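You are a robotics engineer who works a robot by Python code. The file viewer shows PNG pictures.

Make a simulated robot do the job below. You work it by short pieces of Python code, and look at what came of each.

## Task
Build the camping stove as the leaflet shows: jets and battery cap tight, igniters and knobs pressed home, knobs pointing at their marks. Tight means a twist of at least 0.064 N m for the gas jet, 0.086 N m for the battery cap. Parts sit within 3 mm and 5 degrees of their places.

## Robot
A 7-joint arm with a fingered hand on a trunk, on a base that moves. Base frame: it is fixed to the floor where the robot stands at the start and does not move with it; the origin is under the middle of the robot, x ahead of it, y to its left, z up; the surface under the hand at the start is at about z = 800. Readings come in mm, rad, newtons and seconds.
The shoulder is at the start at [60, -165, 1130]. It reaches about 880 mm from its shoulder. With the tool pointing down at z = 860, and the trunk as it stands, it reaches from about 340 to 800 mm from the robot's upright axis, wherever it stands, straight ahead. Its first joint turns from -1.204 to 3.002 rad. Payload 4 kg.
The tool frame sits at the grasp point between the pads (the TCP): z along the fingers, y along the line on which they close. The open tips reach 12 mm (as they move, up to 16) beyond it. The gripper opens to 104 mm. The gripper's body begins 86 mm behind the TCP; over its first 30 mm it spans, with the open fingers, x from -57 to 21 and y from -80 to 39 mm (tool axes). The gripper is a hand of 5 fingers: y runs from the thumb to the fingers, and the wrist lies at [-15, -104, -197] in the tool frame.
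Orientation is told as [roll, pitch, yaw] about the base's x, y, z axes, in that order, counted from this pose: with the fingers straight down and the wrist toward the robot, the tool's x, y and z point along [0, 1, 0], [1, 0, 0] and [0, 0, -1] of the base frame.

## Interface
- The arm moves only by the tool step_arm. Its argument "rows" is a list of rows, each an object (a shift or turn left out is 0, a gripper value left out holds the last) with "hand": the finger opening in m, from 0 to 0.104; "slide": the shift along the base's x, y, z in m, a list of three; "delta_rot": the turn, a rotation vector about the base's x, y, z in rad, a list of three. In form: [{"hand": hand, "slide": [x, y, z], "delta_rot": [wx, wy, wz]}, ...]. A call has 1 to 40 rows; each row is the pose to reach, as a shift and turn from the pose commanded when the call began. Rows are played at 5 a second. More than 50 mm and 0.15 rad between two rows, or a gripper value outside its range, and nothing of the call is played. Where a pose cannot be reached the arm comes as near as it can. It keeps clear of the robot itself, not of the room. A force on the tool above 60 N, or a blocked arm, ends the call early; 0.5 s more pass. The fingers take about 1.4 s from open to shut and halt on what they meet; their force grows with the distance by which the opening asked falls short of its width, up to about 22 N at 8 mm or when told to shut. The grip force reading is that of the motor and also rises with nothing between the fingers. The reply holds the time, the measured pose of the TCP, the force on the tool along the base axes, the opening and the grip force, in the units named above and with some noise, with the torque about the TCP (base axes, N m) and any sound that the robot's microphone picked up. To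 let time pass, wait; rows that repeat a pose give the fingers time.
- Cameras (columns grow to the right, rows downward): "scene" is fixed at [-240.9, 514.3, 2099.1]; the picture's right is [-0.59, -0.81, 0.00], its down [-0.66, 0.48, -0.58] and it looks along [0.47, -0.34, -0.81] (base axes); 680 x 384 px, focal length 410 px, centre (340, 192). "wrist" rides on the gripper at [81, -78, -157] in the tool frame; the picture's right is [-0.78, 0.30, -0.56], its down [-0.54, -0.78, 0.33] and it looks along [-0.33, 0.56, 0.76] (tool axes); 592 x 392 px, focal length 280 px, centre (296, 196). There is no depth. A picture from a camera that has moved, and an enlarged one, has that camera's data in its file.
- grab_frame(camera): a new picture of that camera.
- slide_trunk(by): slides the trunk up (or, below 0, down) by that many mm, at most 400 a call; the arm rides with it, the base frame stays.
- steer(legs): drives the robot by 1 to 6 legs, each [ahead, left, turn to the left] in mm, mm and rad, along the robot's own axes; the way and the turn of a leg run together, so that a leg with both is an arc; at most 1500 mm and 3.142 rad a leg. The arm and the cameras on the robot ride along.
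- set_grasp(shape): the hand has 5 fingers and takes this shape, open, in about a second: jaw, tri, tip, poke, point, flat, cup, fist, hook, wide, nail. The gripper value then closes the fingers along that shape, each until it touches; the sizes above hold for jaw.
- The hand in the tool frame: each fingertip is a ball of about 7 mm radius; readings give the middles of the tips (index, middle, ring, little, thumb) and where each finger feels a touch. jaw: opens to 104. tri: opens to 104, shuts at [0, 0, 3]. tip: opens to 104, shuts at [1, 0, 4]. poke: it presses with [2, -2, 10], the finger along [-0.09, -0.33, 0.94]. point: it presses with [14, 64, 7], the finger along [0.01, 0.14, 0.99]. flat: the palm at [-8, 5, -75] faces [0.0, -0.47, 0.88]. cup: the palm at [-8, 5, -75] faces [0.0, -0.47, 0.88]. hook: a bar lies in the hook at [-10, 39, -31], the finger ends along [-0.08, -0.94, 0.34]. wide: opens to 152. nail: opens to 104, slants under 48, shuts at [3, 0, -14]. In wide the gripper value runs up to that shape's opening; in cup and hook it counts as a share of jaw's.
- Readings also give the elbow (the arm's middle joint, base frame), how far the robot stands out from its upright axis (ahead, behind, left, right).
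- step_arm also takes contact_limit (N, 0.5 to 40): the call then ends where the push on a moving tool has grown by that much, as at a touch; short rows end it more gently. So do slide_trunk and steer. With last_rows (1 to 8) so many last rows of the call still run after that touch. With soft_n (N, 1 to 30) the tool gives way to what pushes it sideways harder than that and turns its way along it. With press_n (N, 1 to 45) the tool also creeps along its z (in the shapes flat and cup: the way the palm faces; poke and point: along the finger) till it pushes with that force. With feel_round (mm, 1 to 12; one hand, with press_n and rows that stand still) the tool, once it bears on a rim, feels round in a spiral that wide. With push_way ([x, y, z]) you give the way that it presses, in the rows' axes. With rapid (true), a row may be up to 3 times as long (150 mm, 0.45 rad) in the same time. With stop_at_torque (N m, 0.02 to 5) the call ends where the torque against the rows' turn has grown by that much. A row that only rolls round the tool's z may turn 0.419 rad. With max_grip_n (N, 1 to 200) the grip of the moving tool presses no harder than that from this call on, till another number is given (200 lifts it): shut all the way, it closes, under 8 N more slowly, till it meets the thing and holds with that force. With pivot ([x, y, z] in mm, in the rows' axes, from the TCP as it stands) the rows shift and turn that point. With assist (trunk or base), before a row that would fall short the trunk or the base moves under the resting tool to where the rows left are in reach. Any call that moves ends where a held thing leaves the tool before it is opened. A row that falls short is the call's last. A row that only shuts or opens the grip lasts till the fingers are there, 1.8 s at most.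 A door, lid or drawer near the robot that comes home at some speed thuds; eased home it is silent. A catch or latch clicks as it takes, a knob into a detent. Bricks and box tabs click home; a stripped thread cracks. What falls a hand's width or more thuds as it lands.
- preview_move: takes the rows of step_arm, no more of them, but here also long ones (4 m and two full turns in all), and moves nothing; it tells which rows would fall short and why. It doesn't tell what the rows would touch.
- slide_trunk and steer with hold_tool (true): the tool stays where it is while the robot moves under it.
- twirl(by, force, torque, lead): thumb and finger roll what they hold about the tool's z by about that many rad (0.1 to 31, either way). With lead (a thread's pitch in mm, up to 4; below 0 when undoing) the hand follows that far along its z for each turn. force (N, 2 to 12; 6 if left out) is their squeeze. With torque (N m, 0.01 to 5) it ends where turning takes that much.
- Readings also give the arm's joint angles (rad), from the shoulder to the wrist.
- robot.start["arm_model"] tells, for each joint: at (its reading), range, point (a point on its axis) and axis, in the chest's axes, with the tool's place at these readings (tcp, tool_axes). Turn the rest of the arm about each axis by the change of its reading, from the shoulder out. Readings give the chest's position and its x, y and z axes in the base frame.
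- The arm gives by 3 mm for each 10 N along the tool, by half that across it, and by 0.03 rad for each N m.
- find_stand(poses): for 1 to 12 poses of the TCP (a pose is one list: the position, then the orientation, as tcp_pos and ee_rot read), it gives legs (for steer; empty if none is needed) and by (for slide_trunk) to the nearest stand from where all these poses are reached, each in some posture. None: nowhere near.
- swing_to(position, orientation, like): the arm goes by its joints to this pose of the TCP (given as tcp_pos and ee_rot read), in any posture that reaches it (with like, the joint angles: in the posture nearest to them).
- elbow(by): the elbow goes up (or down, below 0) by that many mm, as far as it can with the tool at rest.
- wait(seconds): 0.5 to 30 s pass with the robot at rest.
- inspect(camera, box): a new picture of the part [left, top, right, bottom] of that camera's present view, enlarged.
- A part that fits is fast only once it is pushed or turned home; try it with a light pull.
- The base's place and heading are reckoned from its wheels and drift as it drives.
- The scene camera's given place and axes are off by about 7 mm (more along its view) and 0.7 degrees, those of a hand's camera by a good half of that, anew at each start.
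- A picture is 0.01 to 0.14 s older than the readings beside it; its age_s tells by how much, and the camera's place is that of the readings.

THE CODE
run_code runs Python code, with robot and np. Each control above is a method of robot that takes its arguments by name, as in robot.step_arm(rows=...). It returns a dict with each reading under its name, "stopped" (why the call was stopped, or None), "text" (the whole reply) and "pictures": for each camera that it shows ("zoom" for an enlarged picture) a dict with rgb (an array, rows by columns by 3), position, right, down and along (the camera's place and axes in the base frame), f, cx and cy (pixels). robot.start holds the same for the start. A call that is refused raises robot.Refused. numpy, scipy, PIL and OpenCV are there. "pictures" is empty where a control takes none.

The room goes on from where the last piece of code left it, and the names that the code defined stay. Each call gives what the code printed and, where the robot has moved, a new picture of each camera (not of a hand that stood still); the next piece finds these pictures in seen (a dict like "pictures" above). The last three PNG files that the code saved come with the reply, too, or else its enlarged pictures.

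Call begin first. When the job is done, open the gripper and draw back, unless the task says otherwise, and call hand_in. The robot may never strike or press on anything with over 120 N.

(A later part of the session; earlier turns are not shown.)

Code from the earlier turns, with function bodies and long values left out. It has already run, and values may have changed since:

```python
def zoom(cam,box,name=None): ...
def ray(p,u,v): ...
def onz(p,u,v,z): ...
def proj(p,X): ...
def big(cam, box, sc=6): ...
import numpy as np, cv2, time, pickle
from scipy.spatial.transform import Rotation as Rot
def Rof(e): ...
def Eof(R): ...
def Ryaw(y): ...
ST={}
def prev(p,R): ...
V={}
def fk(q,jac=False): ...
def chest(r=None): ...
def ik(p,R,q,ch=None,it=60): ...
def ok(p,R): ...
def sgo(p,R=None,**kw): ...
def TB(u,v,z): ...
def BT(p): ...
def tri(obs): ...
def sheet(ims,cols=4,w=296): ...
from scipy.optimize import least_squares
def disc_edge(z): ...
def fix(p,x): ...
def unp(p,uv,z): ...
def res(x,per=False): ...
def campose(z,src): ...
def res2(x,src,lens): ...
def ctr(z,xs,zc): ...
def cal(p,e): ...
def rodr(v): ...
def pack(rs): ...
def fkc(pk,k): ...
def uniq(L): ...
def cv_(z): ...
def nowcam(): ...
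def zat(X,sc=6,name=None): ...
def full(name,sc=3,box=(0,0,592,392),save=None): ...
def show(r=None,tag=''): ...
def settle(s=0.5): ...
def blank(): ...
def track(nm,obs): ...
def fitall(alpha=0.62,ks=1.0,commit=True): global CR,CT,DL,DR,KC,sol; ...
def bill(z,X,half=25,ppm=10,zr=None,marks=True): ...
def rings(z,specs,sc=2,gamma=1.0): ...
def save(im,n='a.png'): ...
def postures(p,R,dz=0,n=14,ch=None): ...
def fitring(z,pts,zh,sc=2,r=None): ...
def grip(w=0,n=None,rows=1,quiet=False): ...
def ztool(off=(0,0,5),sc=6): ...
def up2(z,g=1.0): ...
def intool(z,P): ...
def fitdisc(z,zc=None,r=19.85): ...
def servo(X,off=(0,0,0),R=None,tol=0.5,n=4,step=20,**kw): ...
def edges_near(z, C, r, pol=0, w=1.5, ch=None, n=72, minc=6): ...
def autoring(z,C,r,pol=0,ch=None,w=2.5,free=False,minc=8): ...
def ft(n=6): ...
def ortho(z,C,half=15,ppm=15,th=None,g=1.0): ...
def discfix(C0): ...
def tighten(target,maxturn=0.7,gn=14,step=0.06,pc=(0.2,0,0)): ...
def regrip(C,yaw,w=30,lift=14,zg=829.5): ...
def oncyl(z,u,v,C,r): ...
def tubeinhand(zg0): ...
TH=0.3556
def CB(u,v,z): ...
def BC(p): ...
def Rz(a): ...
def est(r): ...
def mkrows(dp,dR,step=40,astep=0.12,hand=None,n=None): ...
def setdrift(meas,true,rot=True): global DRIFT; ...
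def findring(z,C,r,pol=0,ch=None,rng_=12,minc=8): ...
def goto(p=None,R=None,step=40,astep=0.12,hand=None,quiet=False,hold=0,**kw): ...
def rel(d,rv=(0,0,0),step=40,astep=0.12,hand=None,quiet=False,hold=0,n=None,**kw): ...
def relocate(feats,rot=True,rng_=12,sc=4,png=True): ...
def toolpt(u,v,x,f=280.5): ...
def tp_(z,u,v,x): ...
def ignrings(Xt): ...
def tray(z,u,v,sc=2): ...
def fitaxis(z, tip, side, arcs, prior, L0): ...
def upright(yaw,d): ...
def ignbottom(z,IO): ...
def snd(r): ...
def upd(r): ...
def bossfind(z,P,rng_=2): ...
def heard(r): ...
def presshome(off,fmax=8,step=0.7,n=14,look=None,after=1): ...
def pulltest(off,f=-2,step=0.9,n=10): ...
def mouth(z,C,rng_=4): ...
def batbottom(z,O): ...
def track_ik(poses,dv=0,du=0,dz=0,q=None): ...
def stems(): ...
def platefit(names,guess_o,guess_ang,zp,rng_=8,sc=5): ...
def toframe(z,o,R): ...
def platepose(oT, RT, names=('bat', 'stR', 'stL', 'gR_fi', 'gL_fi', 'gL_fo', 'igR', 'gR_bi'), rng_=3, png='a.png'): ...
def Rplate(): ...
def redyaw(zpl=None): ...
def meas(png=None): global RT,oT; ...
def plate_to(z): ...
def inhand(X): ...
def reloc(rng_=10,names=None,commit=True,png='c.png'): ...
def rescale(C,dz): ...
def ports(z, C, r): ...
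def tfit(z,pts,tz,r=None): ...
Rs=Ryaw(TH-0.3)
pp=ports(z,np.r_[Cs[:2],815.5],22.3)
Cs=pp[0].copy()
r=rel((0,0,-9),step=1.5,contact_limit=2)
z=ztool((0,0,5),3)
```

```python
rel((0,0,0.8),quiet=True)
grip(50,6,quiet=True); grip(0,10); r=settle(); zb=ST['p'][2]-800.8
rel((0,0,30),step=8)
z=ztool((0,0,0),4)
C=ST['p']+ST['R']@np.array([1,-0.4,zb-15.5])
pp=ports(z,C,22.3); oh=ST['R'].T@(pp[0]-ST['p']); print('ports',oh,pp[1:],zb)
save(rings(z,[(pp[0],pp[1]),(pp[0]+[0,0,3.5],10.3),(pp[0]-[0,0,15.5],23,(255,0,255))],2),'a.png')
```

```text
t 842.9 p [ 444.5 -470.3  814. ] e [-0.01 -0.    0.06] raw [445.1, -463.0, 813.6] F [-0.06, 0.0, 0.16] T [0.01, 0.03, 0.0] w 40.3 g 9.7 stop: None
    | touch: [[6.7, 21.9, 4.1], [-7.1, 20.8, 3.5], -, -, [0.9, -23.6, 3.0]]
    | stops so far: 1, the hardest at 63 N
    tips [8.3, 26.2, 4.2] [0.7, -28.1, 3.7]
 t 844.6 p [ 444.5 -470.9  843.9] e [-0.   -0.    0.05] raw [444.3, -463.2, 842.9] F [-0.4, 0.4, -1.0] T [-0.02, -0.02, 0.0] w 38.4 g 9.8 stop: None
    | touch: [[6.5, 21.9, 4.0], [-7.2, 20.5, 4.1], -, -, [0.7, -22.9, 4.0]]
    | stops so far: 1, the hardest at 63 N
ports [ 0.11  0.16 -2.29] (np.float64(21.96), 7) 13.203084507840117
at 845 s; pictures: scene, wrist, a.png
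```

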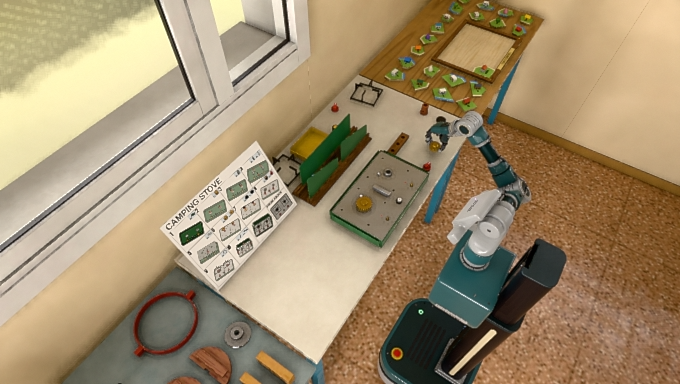

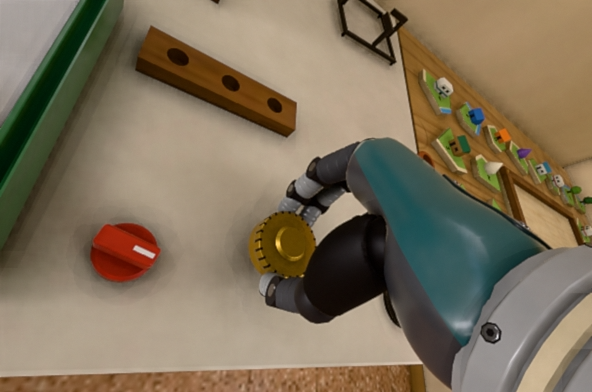

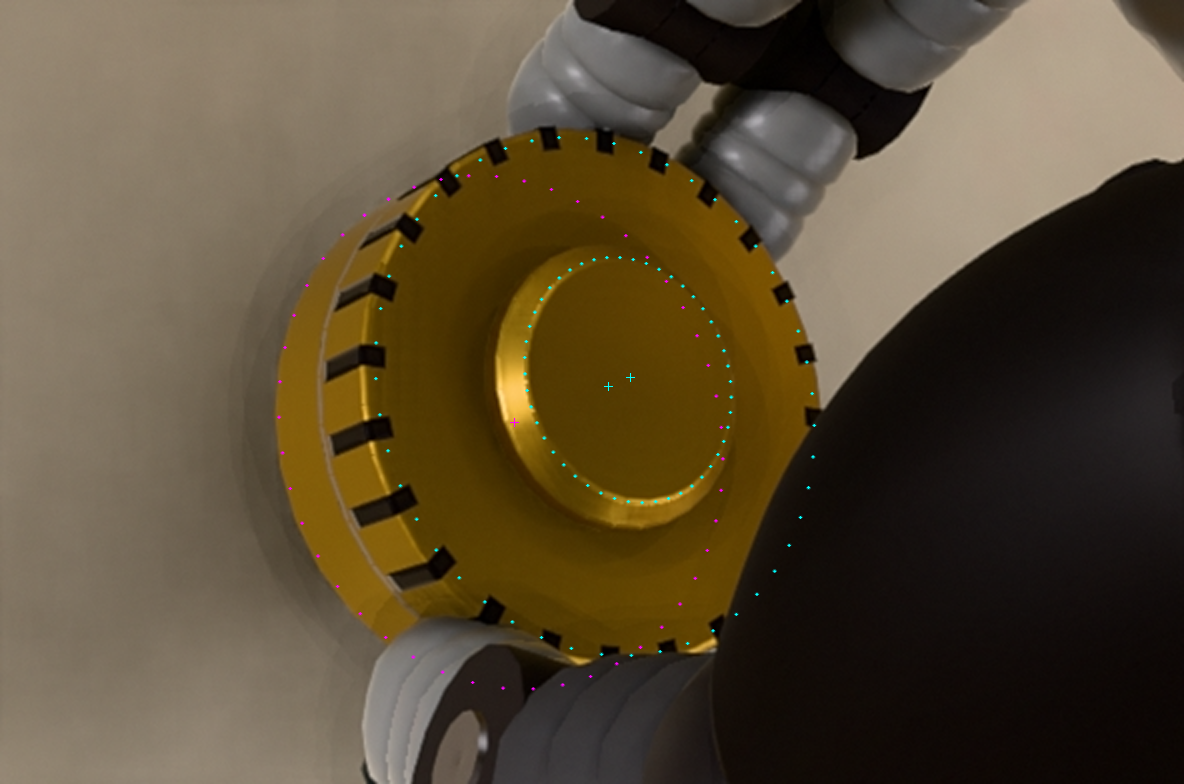

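```python
rel((0,0,85),step=25,quiet=True)
sgo(CB(0,-120,925),Rs,quiet=True); sgo(CB(0,-125,900),Rs,quiet=True); settle()
dz=reloc(6,png=None)
z=zat(CB(0,-89.5,862.3),5)
a=findring(z,CB(-0.2,-89.5,862.3-dz),9.7,1,rng_=4); print('tube',BC(a[0]),a[1:])
im1=rings(z,[(a[0],a[1]),(a[0],15)],1)
z=ztool((0,0,0),4)
C=ST['p']+ST['R']@np.array([0.4,0,-2.6])
pp=ports(z,C,22.3); print('ports',ST['R'].T@(pp[0]-ST['p']),pp[1:])
im2=rings(z,[(pp[0],pp[1]),(pp[0]+[0,0,3.5],10.3),(pp[0]-[0,0,15.5],23,(255,0,255))],1)
save(sheet([im1,im2],2,600),'a.png')
```

```text
['gL_bi', 'gR_fo', 'gR_fi', 'gR_bi'] dz -0.6
drift [ 2.62 -9.02 -5.18] res [-0.01  0.03 -0.02  0.04 -0.   -0.06  0.04 -0.02]
tube [ -0.2  -89.49 862.9 ] (np.float64(9.68), 72)
ports [ 0.16 -0.19 -2.6 ] (np.float64(22.28), 9)
at 849 s; pictures: scene, wrist, a.png
```

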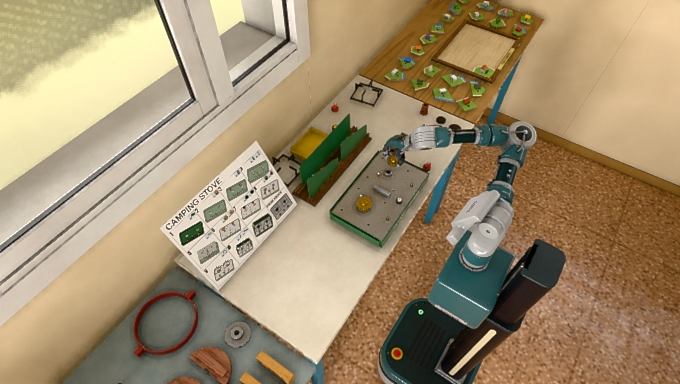

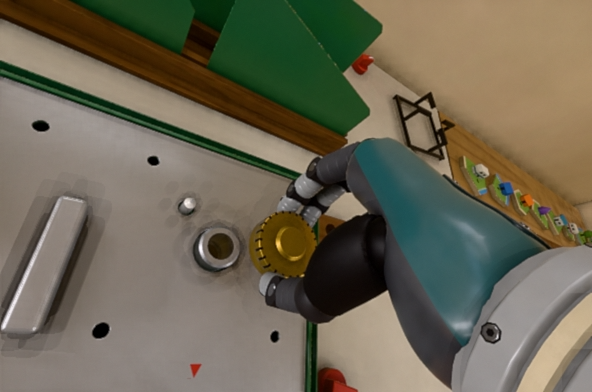

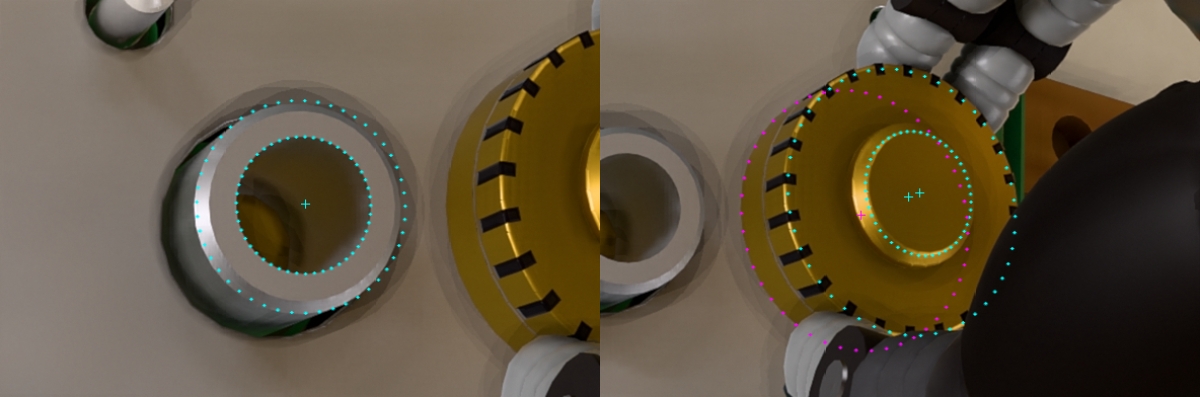

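```python
offH=np.array([0.3,-0.1,12.9])
servo(CB(-0.2,-89.5,878),offH,Rs,n=2)
servo(CB(-0.2,-89.5,868),offH,Rs,tol=0.4,contact_limit=3)
r=rel((0,0,-20),step=2,contact_limit=2.5); r=settle(); print(BC(ST['p']+ST['R']@offH), r['mean force'])
presshome(offH,fmax=3.0,step=0.6,n=4)
z1=ztool((0,0,5),3)
save(z1['rgb'],'a.png')
```

```text
servo 1 err [-0.01 -0.65  0.89] rot [ 1.08 -3.71  2.23] mrad
servo 3 err [-0.33  0.37 -0.13] rot [ 2.48 -2.75  2.17] mrad
 t 858.3 p [ 443. -218.  866.] e [-0.    0.    0.05] raw [440.9, -209.3, 866.3] F [-0.1, 0.9, 0.1] T [-0.01, 0.02, 0.03] w 39.3 g 9.9 stop: stopped in row 10: the force on the tool changed by as much as was asked; the commanded pose now lies on the row's line, as far along as the tool got
    | touch: [[5.9, 22.2, 3.8], [-7.5, 21.0, 3.8], -, -, [1.5, -23.1, 3.1]]
    | stops so far: 1, the hardest at 63 N
    | stopped in row 10: the force on the tool changed by as much as was asked; the commanded pose now lies on the row's line, as far along as the tool got
[  0.7  -90.46 853.18] [-0.24, 0.12, -0.8]
[  0.18 -89.48 852.77] 866.3 [0.06 0.2  1.43] 10.1 38.7 []
[  0.26 -89.72 852.57] 866.2 [-0.89 -0.39  1.41] 9.9 38.5 []
[  0.43 -89.65 852.91] 864.9 [-1.1  -0.08  3.28] 10.1 38.7 []
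at 862 s; pictures: scene, wrist, a.png
```

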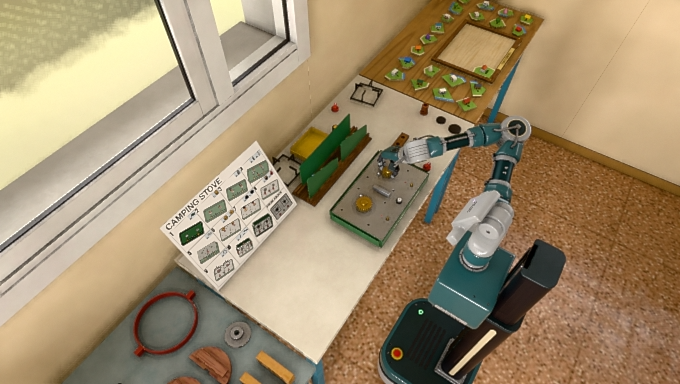

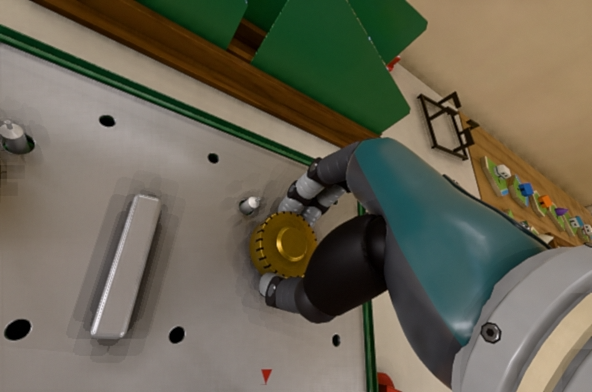

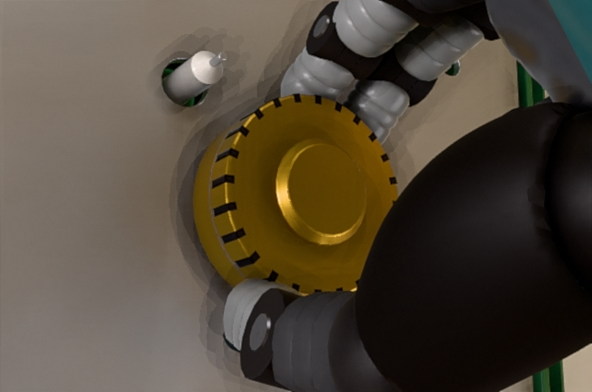

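```python
rel((0,0,1.5),quiet=True); grip(58); rel((0,0,45),step=15,quiet=True)
sgo(CB(0,-125,915),Rs,quiet=True); settle()
dz=reloc(6,png=None)
z=zat(CB(0,-90,866),4)
pp=ports(z,CB(-0.2,-89.5,868.4-dz),22.3); print(BC(pp[0]),pp[1:])
HR=BC(pp[0])
save(rings(z,[(CB(-0.2,-89.5,868.4-dz),22.3),(CB(-0.2,-89.5,872-dz),10.3),(CB(-0.2,-89.5,853-dz),23,(255,0,255))],1),'a.png')
rel((0,0,20),quiet=True)
Rc=Ryaw(TH-0.8)
print(ok(TB(245,-800,900),Rc))
```

```text
t 863.6 p [ 443.  -217.5  864.7] e [0.   0.   0.05] raw [442.1, -210.3, 865.6] F [-0.42, -0.09, 0.69] T [0.03, 0.03, 0.02] w 58.4 g 0.2 stop: None
    | stops so far: 1, the hardest at 63 N
    tips [7.4, 35.8, 5.1] [0.1, -37.4, 2.7]
['gL_bi', 'gR_fo', 'gR_fi', 'gR_bo', 'gR_bi'] dz -0.41
drift [ 2.75 -8.39 -4.69] res [-0.03  0.01  0.01  0.02  0.02 -0.   -0.01 -0.04  0.01  0.01]
[  0.97 -89.69 868.81] (np.float64(22.29), 14)
True
at 866 s; pictures: scene, wrist, a.png
```

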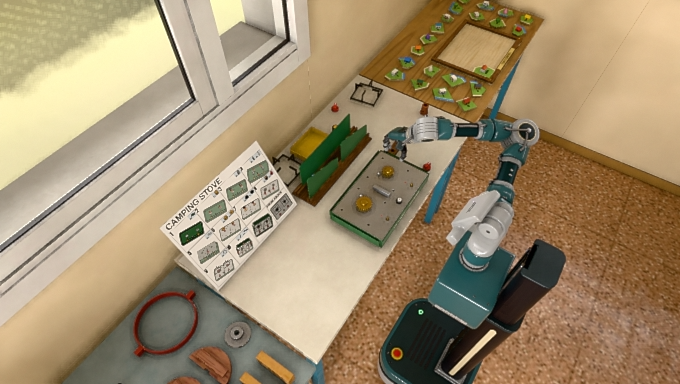

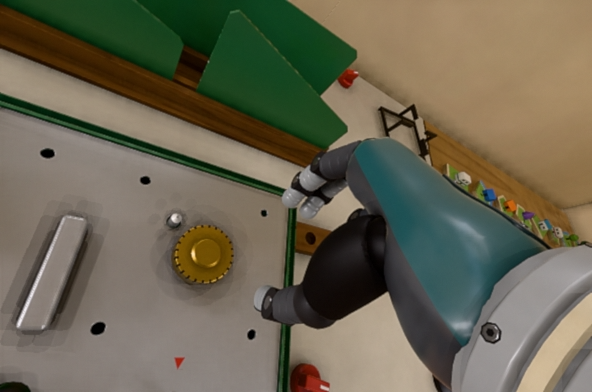

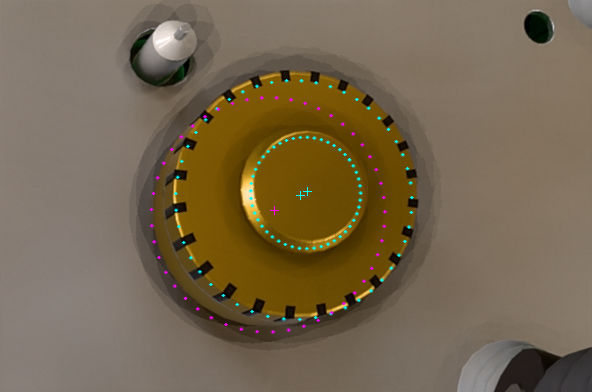

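```python
HL=np.array([-1.16,89.04]); HR=np.array([0.97,-89.69])
sgo(TB(245,-800,925),Rc,quiet=True); settle()
z=zat(TB(262,-764,805),2.5); V['caps1']=z
save(rings(z,[(TB(290,-760,806),24),(TB(234,-767,806),30)],2,0.6),'a.png')
```

```text
at 870 s; pictures: scene, wrist, a.png
```

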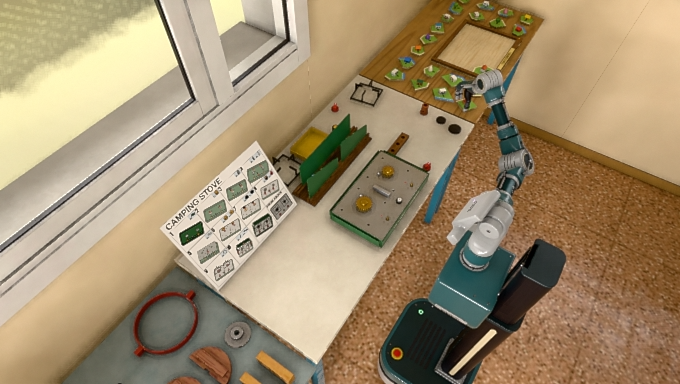

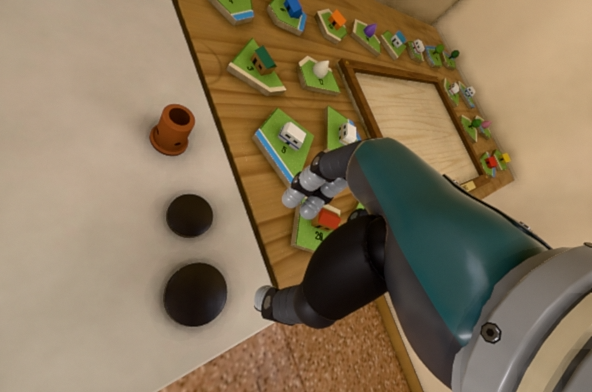

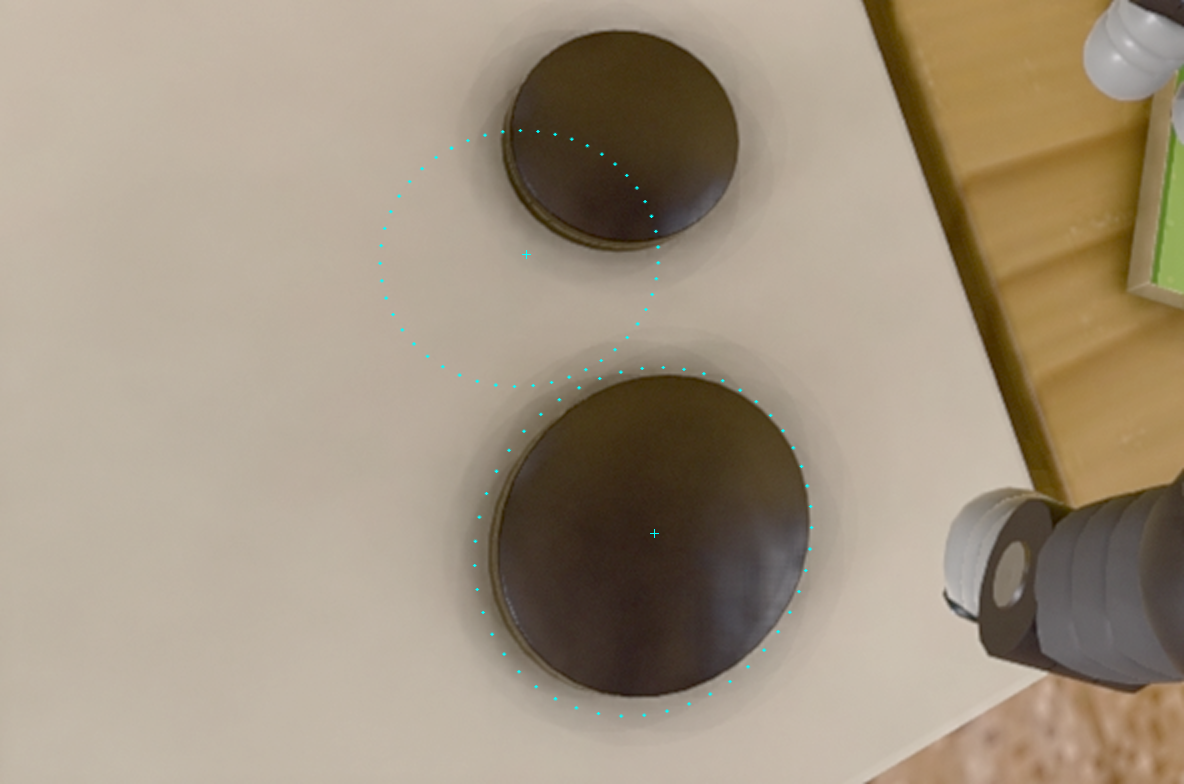

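```python
sgo(TB(228,-740,870),Rc,quiet=True); settle()
z=zat(TB(310,-778,803),6); V['capS2']=z
z2=zat(TB(234,-767,803),5); V['capL2']=z2
ims=[]
if z is not None: save(rings(z,[],2,0.5),'a.png')
if z2 is not None: save(rings(z2,[],2,0.5),'b.png')
```

```text
at 871 s; pictures: scene, wrist, a.png, b.png
```

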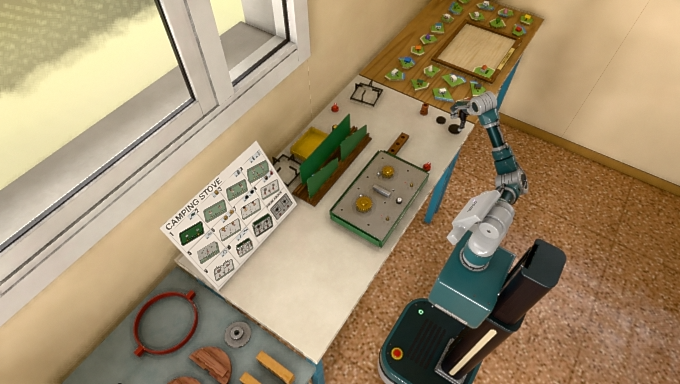

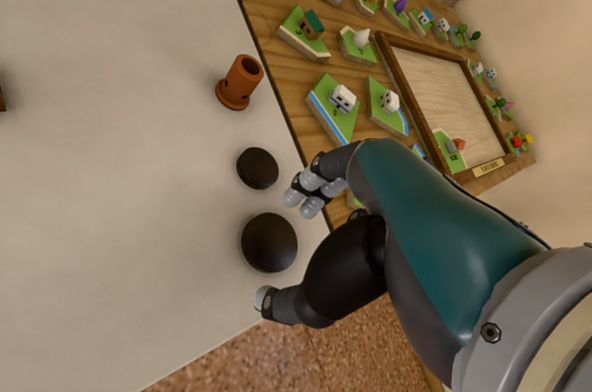

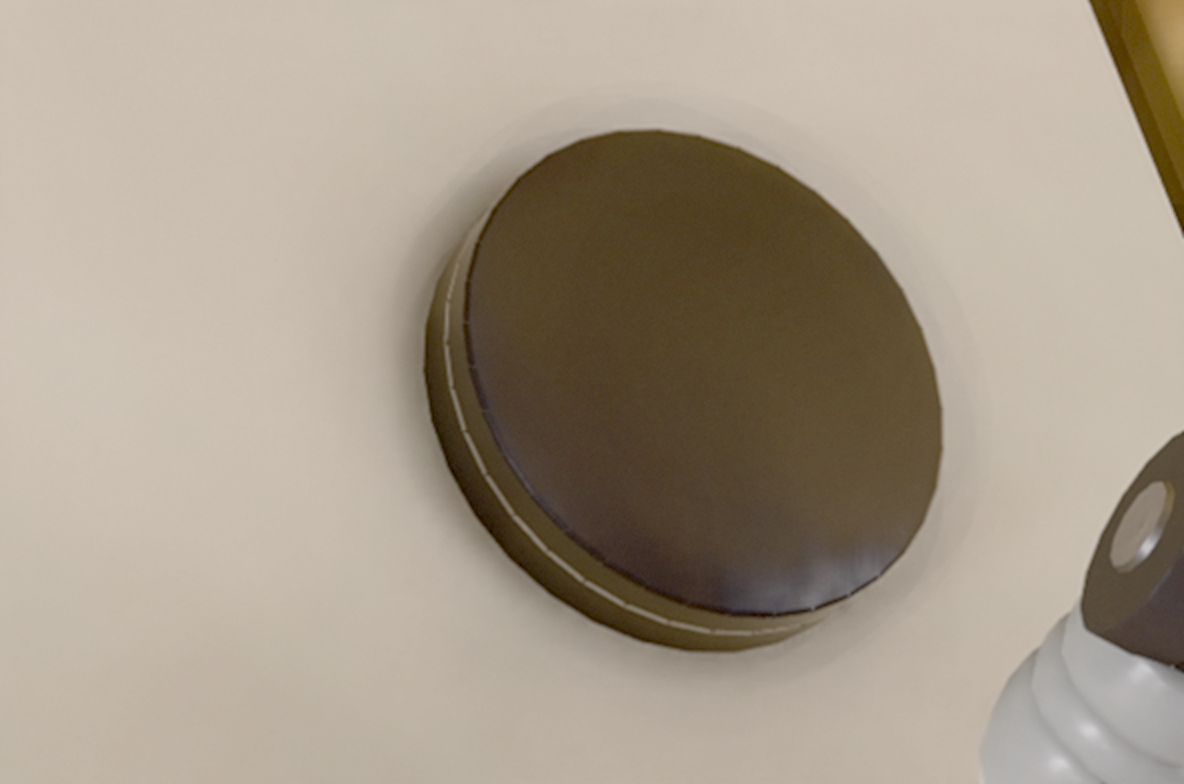

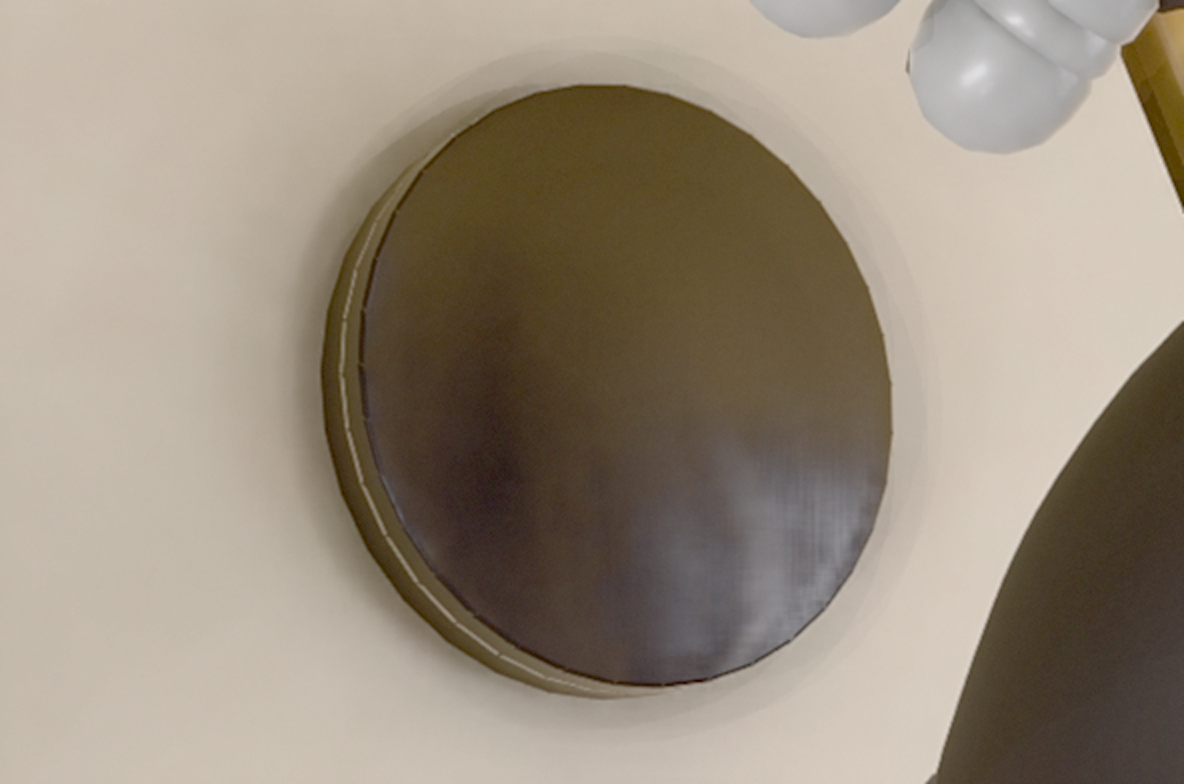

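```python
def fitcyl(z,top,bot,zb,c0,r0,h0=7,sc=2):
    def res(y):
        a=np.array([unp(z,[np.array(p)/sc],zb+y[3])[0] for p in top]); b=np.array([unp(z,[np.array(p)/sc],zb)[0] for p in bot])
        return np.r_[np.linalg.norm(a[:,:2]-y[:2],axis=1)-y[2],np.linalg.norm(b[:,:2]-y[:2],axis=1)-y[2]]
    f=least_squares(res,[*c0[:2],r0,h0]); return f.x,np.abs(f.fun).max()
s=fitcyl(V['capS2'],[(650,129),(547,157),(478,243),(465,330),(485,415),(570,541),(690,605),(815,612),(905,552),(942,430),(905,290),(778,166)],[(424,365),(432,420),(485,528),(575,610),(660,645),(735,651)],800.5,TB(310,-778,0),21)
l=fitcyl(V['capL2'],[(600,84),(480,115),(395,213),(360,340),(382,485),(470,615),(570,672),(665,687),(790,642),(875,525),(892,400),(850,255),(755,135)],[(321,375),(332,470),(365,548),(450,640),(545,689)],800.5,TB(234,-767,0),27)
print(s,l, BT(np.r_[s[0][:2],0]),BT(np.r_[l[0][:2],0]))
```

```text
(array([ 562.75, -629.1 ,   22.05,    8.05]), np.float64(0.3493037662836471)) (array([ 487.89, -639.48,   27.95,    8.12]), np.float64(0.31108377529094255)) [ 308.52 -785.67    0.  ] [ 234.72 -769.33    0.  ]
at 871 s; pictures: none, as the robot has not moved
```

```python
CL=np.r_[l[0][:2],808.6]; CS=np.r_[s[0][:2],808.6]
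grip(70,quiet=True); print(ST['r']['width'])
servo((CL[0],CL[1],835),(0.6,0,0),Rc,n=3)
z=ztool((0,0,25),4)
im=rings(z,[(CL,28),(CL-[0,0,8.1],28,(255,0,255))],2,0.5); save(im,'a.png')
```

```text
69.0
servo 2 err [-0.04  0.69 -0.22] rot [-2.24 -0.54  6.43] mrad
at 875 s; pictures: scene, wrist, a.png
```

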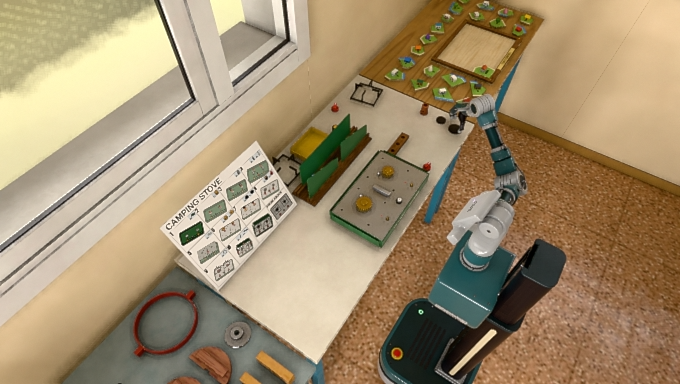

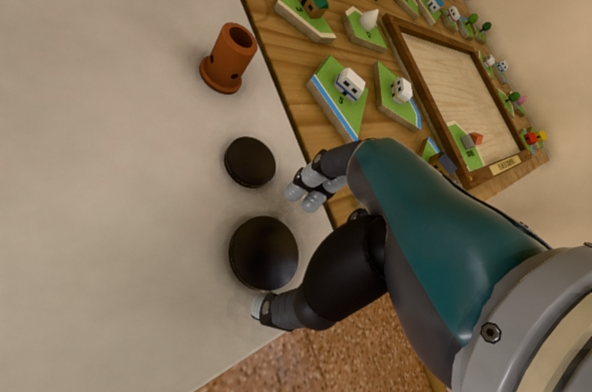

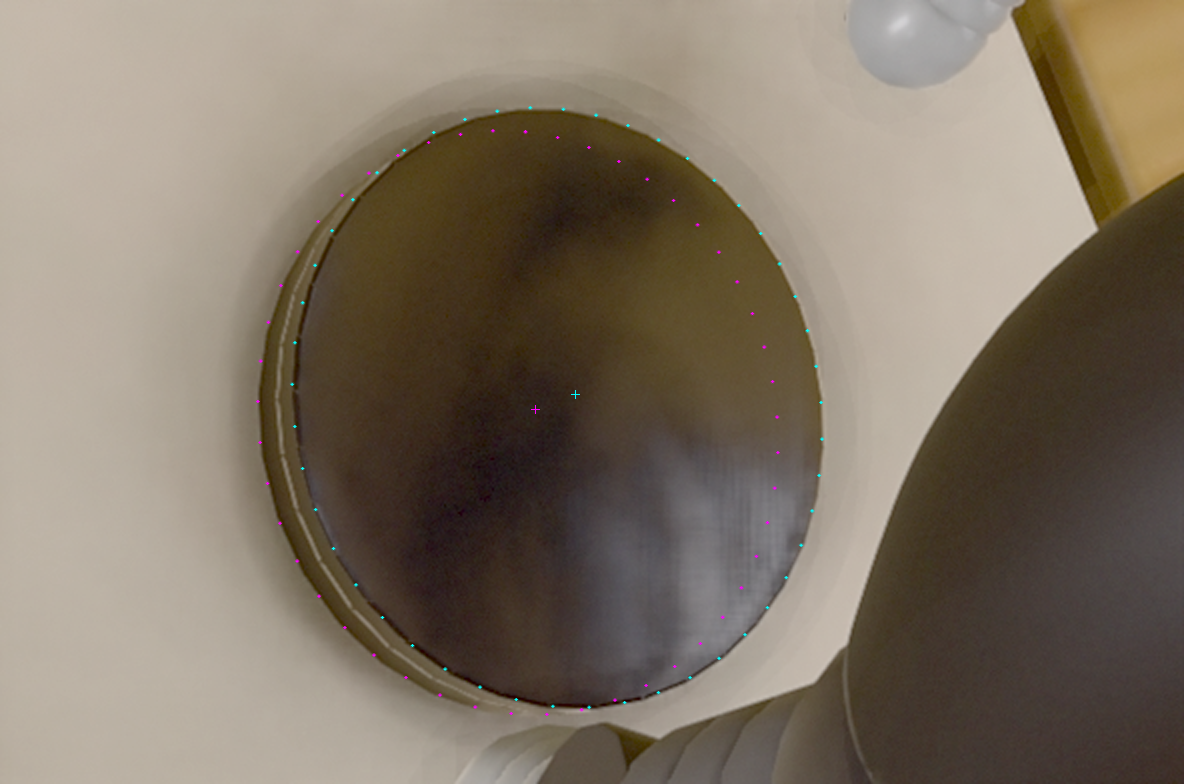

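```python
servo((CL[0],CL[1],819),(0.6,0,0),Rc,step=4,n=3,contact_limit=3)
r=rel((0,0,-10),step=1.5,contact_limit=2); 
r=rel((0,0,-0.5),quiet=True); r=settle(); show(r)
grip(58,5); grip(0,8); r=settle(); show(r); zb=ST['p'][2]
rel((0,0,16),step=4); r=settle(); show(r)
z=ztool((0,0,5),4); save(rings(z,[],2,0.5),'a.png')
```

```text
servo 1 err [ 0.1  -0.18  0.93] rot [-2.58 -2.76 -4.01] mrad
 t 878.7 p [ 487.  -640.   812.9] e [ 0.    0.   -0.44] raw [486.7, -631.9, 811.5] F [0.5, 0.0, 0.9] T [-0.03, 0.0, 0.04] w 69.6 g 0.0 stop: stopped in row 6: the force on the tool changed by as much as was asked; the commanded pose now lies on the row's line, as far along as the tool got
    | touch: [-, [-13.2, 42.1, 12.0], -, -, -]
    | stops so far: 1, the hardest at 63 N
    | stopped in row 6: the force on the tool changed by as much as was asked; the commanded pose now lies on the row's line, as far along as the tool got
 t 879.4 p [ 487.3 -639.8  813.9] e [ 0.    0.   -0.44] raw [486.7, -631.9, 811.5] F [-0.26, 0.0, 0.62] T [-0.01, -0.03, -0.03] w 70.2 g 0.1 stop: None
    | stops so far: 1, the hardest at 63 N
 t 880.5 p [ 487.4 -639.8  813.9] e [ 0.    0.   -0.44] raw [486.8, -631.9, 811.5] F [-0.01, -0.21, 0.2] T [0.02, 0.01, -0.01] w 56.9 g 0.0 stop: None
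    | stops so far: 1, the hardest at 63 N
    tips [8.0, 36.3, 4.1] [0.5, -35.8, 3.9]
 t 881.8 p [ 487.4 -639.7  813.9] e [ 0.    0.   -0.44] raw [486.8, -631.8, 811.6] F [0.15, -0.17, 0.35] T [0.02, 0.03, 0.01] w 48.9 g 8.2 stop: None
    | touch: [[7.8, 27.1, 5.1], [-7.9, 26.1, 4.4], -, -, [-0.5, -28.5, 4.1]]
    | stops so far: 1, the hardest at 63 N
    tips [9.3, 32.4, 3.5] [0.2, -33.6, 2.7]
 t 882.3 p [ 487.2 -640.2  813.4] e [ 0.    0.   -0.44] raw [486.2, -633.0, 812.0] F [0.23, 0.49, 1.47] T [0.02, -0.02, 0.0] w 49.0 g 8.0 stop: None
    | touch: [[9.5, 28.1, 5.9], [-8.5, 26.6, 4.5], -, -, [-0.3, -28.3, 4.6]]
    | stops so far: 1, the hardest at 63 N
 t 883.9 p [ 487.5 -640.8  827.3] e [ 0.   -0.   -0.44] raw [487.6, -632.8, 826.6] F [1.0, -0.2, -0.6] T [0.0, 0.02, 0.01] w 23.0 g 0.0 stop: stopped in row 4: the held thing left the tool; the commanded pose is now the measured one
    | stops so far: 1, the hardest at 63 N
    | stopped in row 4: the held thing left the tool; the commanded pose is now the measured one
 t 884.9 p [ 487.6 -640.8  827.3] e [ 0.   -0.   -0.44] raw [487.6, -632.7, 826.5] F [0.16, -0.37, -0.11] T [0.03, -0.02, 0.02] w 0.1 g 8.1 stop: None
    | stops so far: 1, the hardest at 63 N
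at 885 s; pictures: scene, wrist, a.png
```

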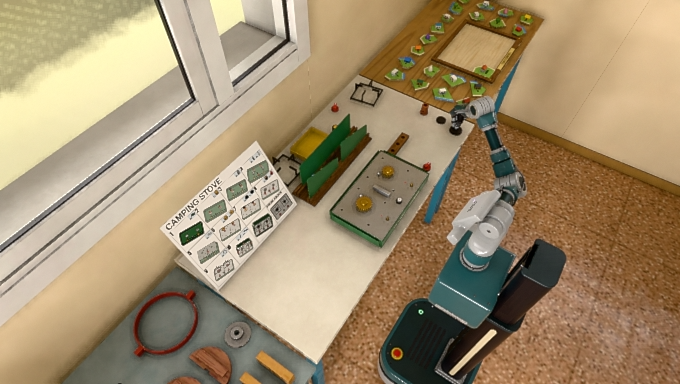

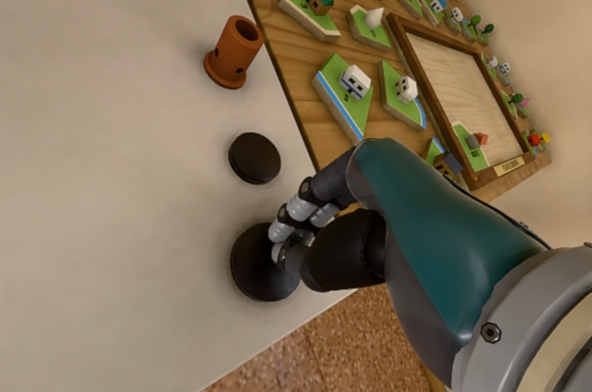

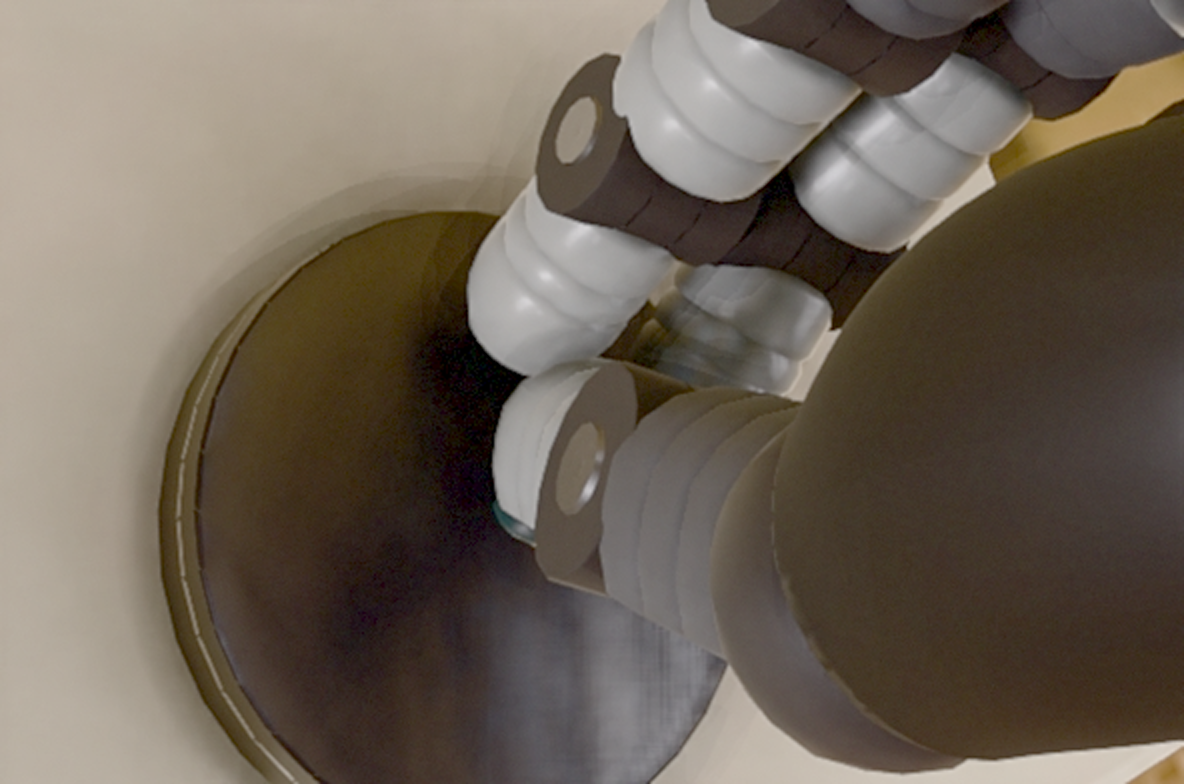

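```python
rel((0,0,30),quiet=True)
r=upd(robot.set_grasp(shape='nail')); ims=[]
for w in (80,66,56,48,44,36):
    r=grip(w,quiet=True); r=settle(); 
    T=np.mean([settle()['fingertips'] for _ in range(2)],0)
    print(w,r['width'],T[0].round(1),T[1].round(1),T[4].round(1))
    if w in(66,56,44): ims.append(rings(ztool((0,0,0),3),[],1,0.7))
save(sheet(ims,3,592),'a.png')
```

```text
80 83.9 [ 1.9 34.6  6.2] [ -7.2  -2.2 -58.5] [  0.3 -33.6   4.5]
66 65.6 [ 0.3 40.3 -1.2] [ -7.8  -2.8 -47.4] [ -0.8 -41.6  -1.3]
56 55.7 [ 0.2 35.2 -7.4] [ -9.6  -3.5 -46.6] [  0.1 -35.8  -8.8]
48 39.8 [  1.1  31.5 -13.4] [ -9.6  -4.8 -46.6] [  1.3 -32.1 -14.4]
44 43.4 [  0.8  29.4 -14.3] [ -9.6  -4.8 -46.6] [  0.8 -29.4 -13.7]
36 37.3 [  1.8  26.  -14.2] [ -9.6  -4.8 -46.6] [  2.4 -26.1 -14.5]
at 907 s; pictures: scene, wrist, a.png
```

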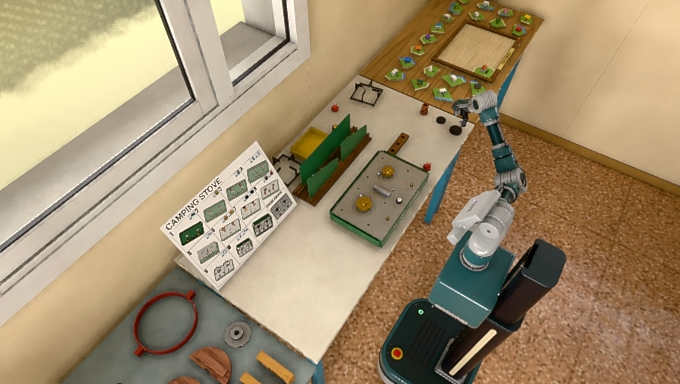

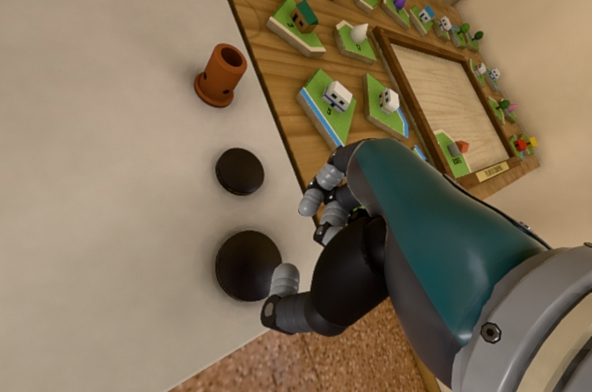

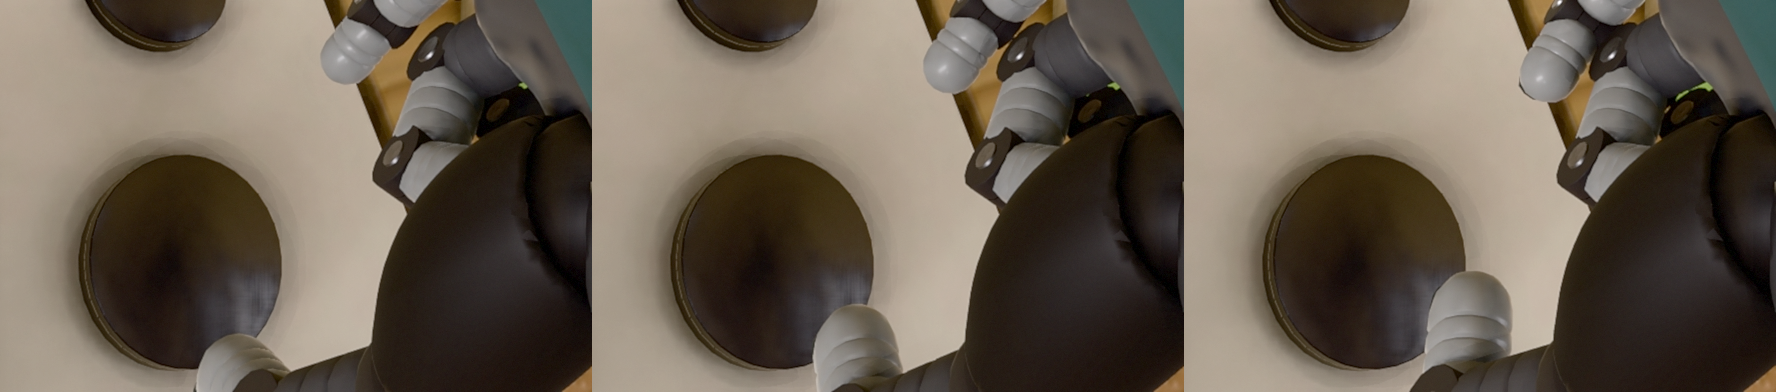

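```python
r=upd(robot.set_grasp(shape='tri')); grip(66,quiet=True); settle(); print(ST['r']['width'])
z=zat(CL,4)
a=findring(z,CL,28,1,rng_=6); print(a, a[0]-CL)
CL=a[0].copy()
Rct=Rc@Rot.from_rotvec([-0.02,0,0]).as_matrix()
print('thumb dz',(Rct@np.array([0,-35,0]))[2])
save(rings(z,[(CL,28)],1,0.5),'a.png')
```

```text
66.0
(array([ 482.83, -634.03,  808.6 ]), np.float64(28.12), 22) [-5.06  5.45  0.  ]
thumb dz -0.6999533342666578
at 910 s; pictures: scene, wrist, a.png
```

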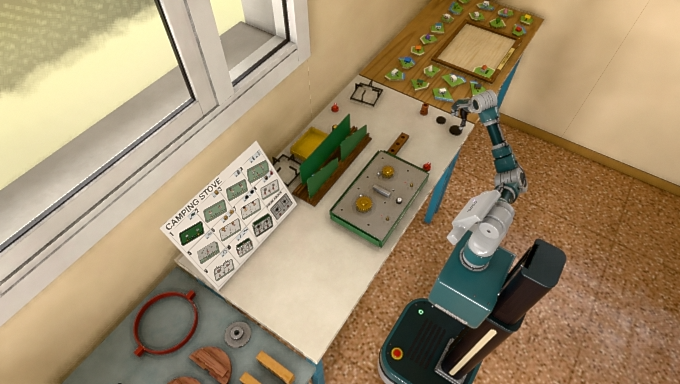

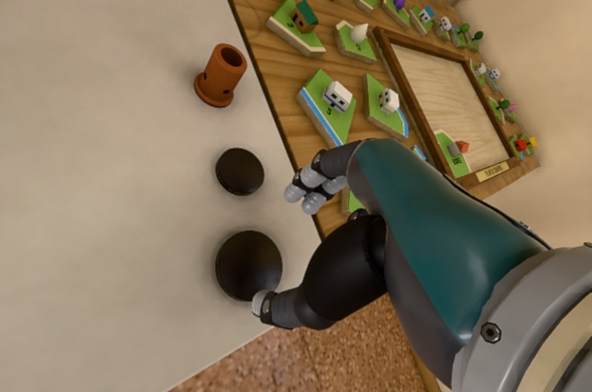

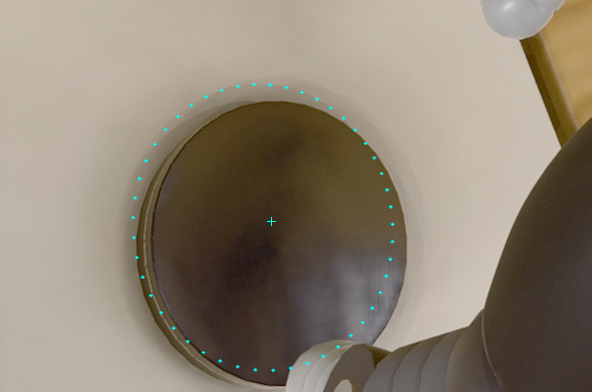

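```python
def silfit(z,C0,r,h,freez=False,thr=0.5,R=None,mask=None):
    # C0: top centre; fit cylinder silhouette to dark blob contour
    R=np.eye(3) if R is None else R
    g=cv2.GaussianBlur(z['rgb'].astype(np.float32).mean(2),(0,0),1.2)
    a=np.linspace(0,2*np.pi,96,endpoint=False); u=np.c_[np.cos(a),np.sin(a),0*a]@R.T
    if mask is None:
        uv=proj(z,np.array(C0)+u*(r+8)); okk=(uv[:,0]>0)&(uv[:,0]<g.shape[1]-1)&(uv[:,1]>0)&(uv[:,1]<g.shape[0]-1)
        bg=np.median(g[uv[okk,1].astype(int),uv[okk,0].astype(int)]); m=(g<thr*bg).astype(np.uint8)
    else: m=mask
    cs,_=cv2.findContours(m,cv2.RETR_EXTERNAL,cv2.CHAIN_APPROX_NONE); c=max(cs,key=cv2.contourArea)[::3,0].astype(float)+.5
    def hull(y):
        C=np.r_[y[:2],y[2] if freez else C0[2]]
        return cv2.convexHull(np.r_[proj(z,C+u*r),proj(z,C+u*r-R[:,2]*h)].astype(np.float32))
    def res(y):
        H=hull(y); return np.array([cv2.pointPolygonTest(H,(float(p[0]),float(p[1])),True) for p in c])
    y=np.array(C0[:3] if freez else C0[:2],float)
    for fs in (15,4,1.2):
        f=least_squares(lambda d:res(y+d-1),np.ones(len(y)),loss='cauchy',f_scale=fs,diff_step=0.03); y=y+f.x-1
    return np.r_[y[:2],y[2] if freez else C0[2]],int((np.abs(f.fun)<1.5).sum()),len(c)
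q=silfit(z,np.r_[l[0][:2],808.6],28,8.1); print(q, q[0][:2]-l[0][:2]); CL=q[0]
save(rings(z,[(CL,28),(CL-[0,0,8.1],28,(255,0,255))],1,0.5),'a.png')
```

```text
(array([ 480.15, -636.02,  808.6 ]), 112, 639) [-7.73  3.46]
at 910 s; pictures: a.png
```

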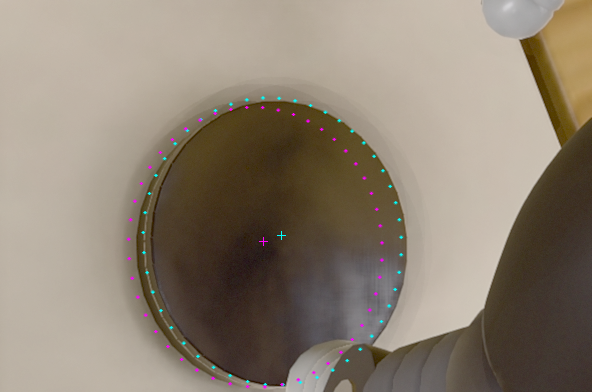

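```python
from scipy.ndimage import map_coordinates
from scipy.optimize import minimize
def silfit(z,C0,r,h,freez=False,R=None,rng_=10,pol=1,ch=(.33,.33,.33)):
    # maximise the outward gradient along the cylinder's silhouette; C0 = top centre
    R=np.eye(3) if R is None else R; C0=np.array(C0,float)
    g=np.log(cv2.GaussianBlur(z['rgb'].astype(np.float32)@np.array(ch,np.float32),(0,0),1.2)+15)
    a=np.linspace(0,2*np.pi,120,endpoint=False); u=np.c_[np.cos(a),np.sin(a),0*a]@R.T
    def score(C,d):
        top=proj(z,C+u*r); bot=proj(z,C+u*r-R[:,2]*h)
        n=np.roll(top,-1,0)-np.roll(top,1,0); n=np.c_[n[:,1],-n[:,0]]; n/=np.linalg.norm(n,axis=1)[:,None]
        n*=np.sign(((top-top.mean(0))*n).sum(1))[:,None]
        P=np.where((((bot-top)*n).sum(1)>0)[:,None],bot,top)-.5
        f=lambda Q:map_coordinates(g,[Q[:,1],Q[:,0]],order=1,mode='nearest')
        return np.clip(pol*(f(P+n*d)-f(P-n*d)),-.1,.8).mean()
    G=np.arange(-rng_,rng_+.1,1.0); best=max(((score(C0+[i,j,0],4),i,j) for i in G for j in G))
    C=C0+[best[1],best[2],0]; k=3 if freez else 2
    for d in (3,1.2):
        f=minimize(lambda y:-score(C+np.r_[y,[0]*(3-k)],d),np.zeros(k),method='Nelder-Mead',options=dict(initial_simplex=np.r_[np.zeros((1,k)),np.eye(k)*.6],xatol=.02,fatol=1e-4)); C=C+np.r_[f.x,[0]*(3-k)]
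    return C,round(-f.fun,2)
q=silfit(z,np.r_[l[0][:2],808.6],28,8.1); print(q, q[0][:2]-l[0][:2]); CL=q[0]
print(silfit(z,CL,28,8.1,True,rng_=1))
save(rings(z,[(CL,28),(CL-[0,0,8.1],28,(255,0,255))],1,0.5),'a.png')
```

```text
(array([ 479.57, -637.45,  808.6 ]), np.float64(0.39)) [-8.31  2.03]
(array([ 479.73, -637.8 ,  807.82]), np.float64(0.41))
at 910 s; pictures: a.png
```

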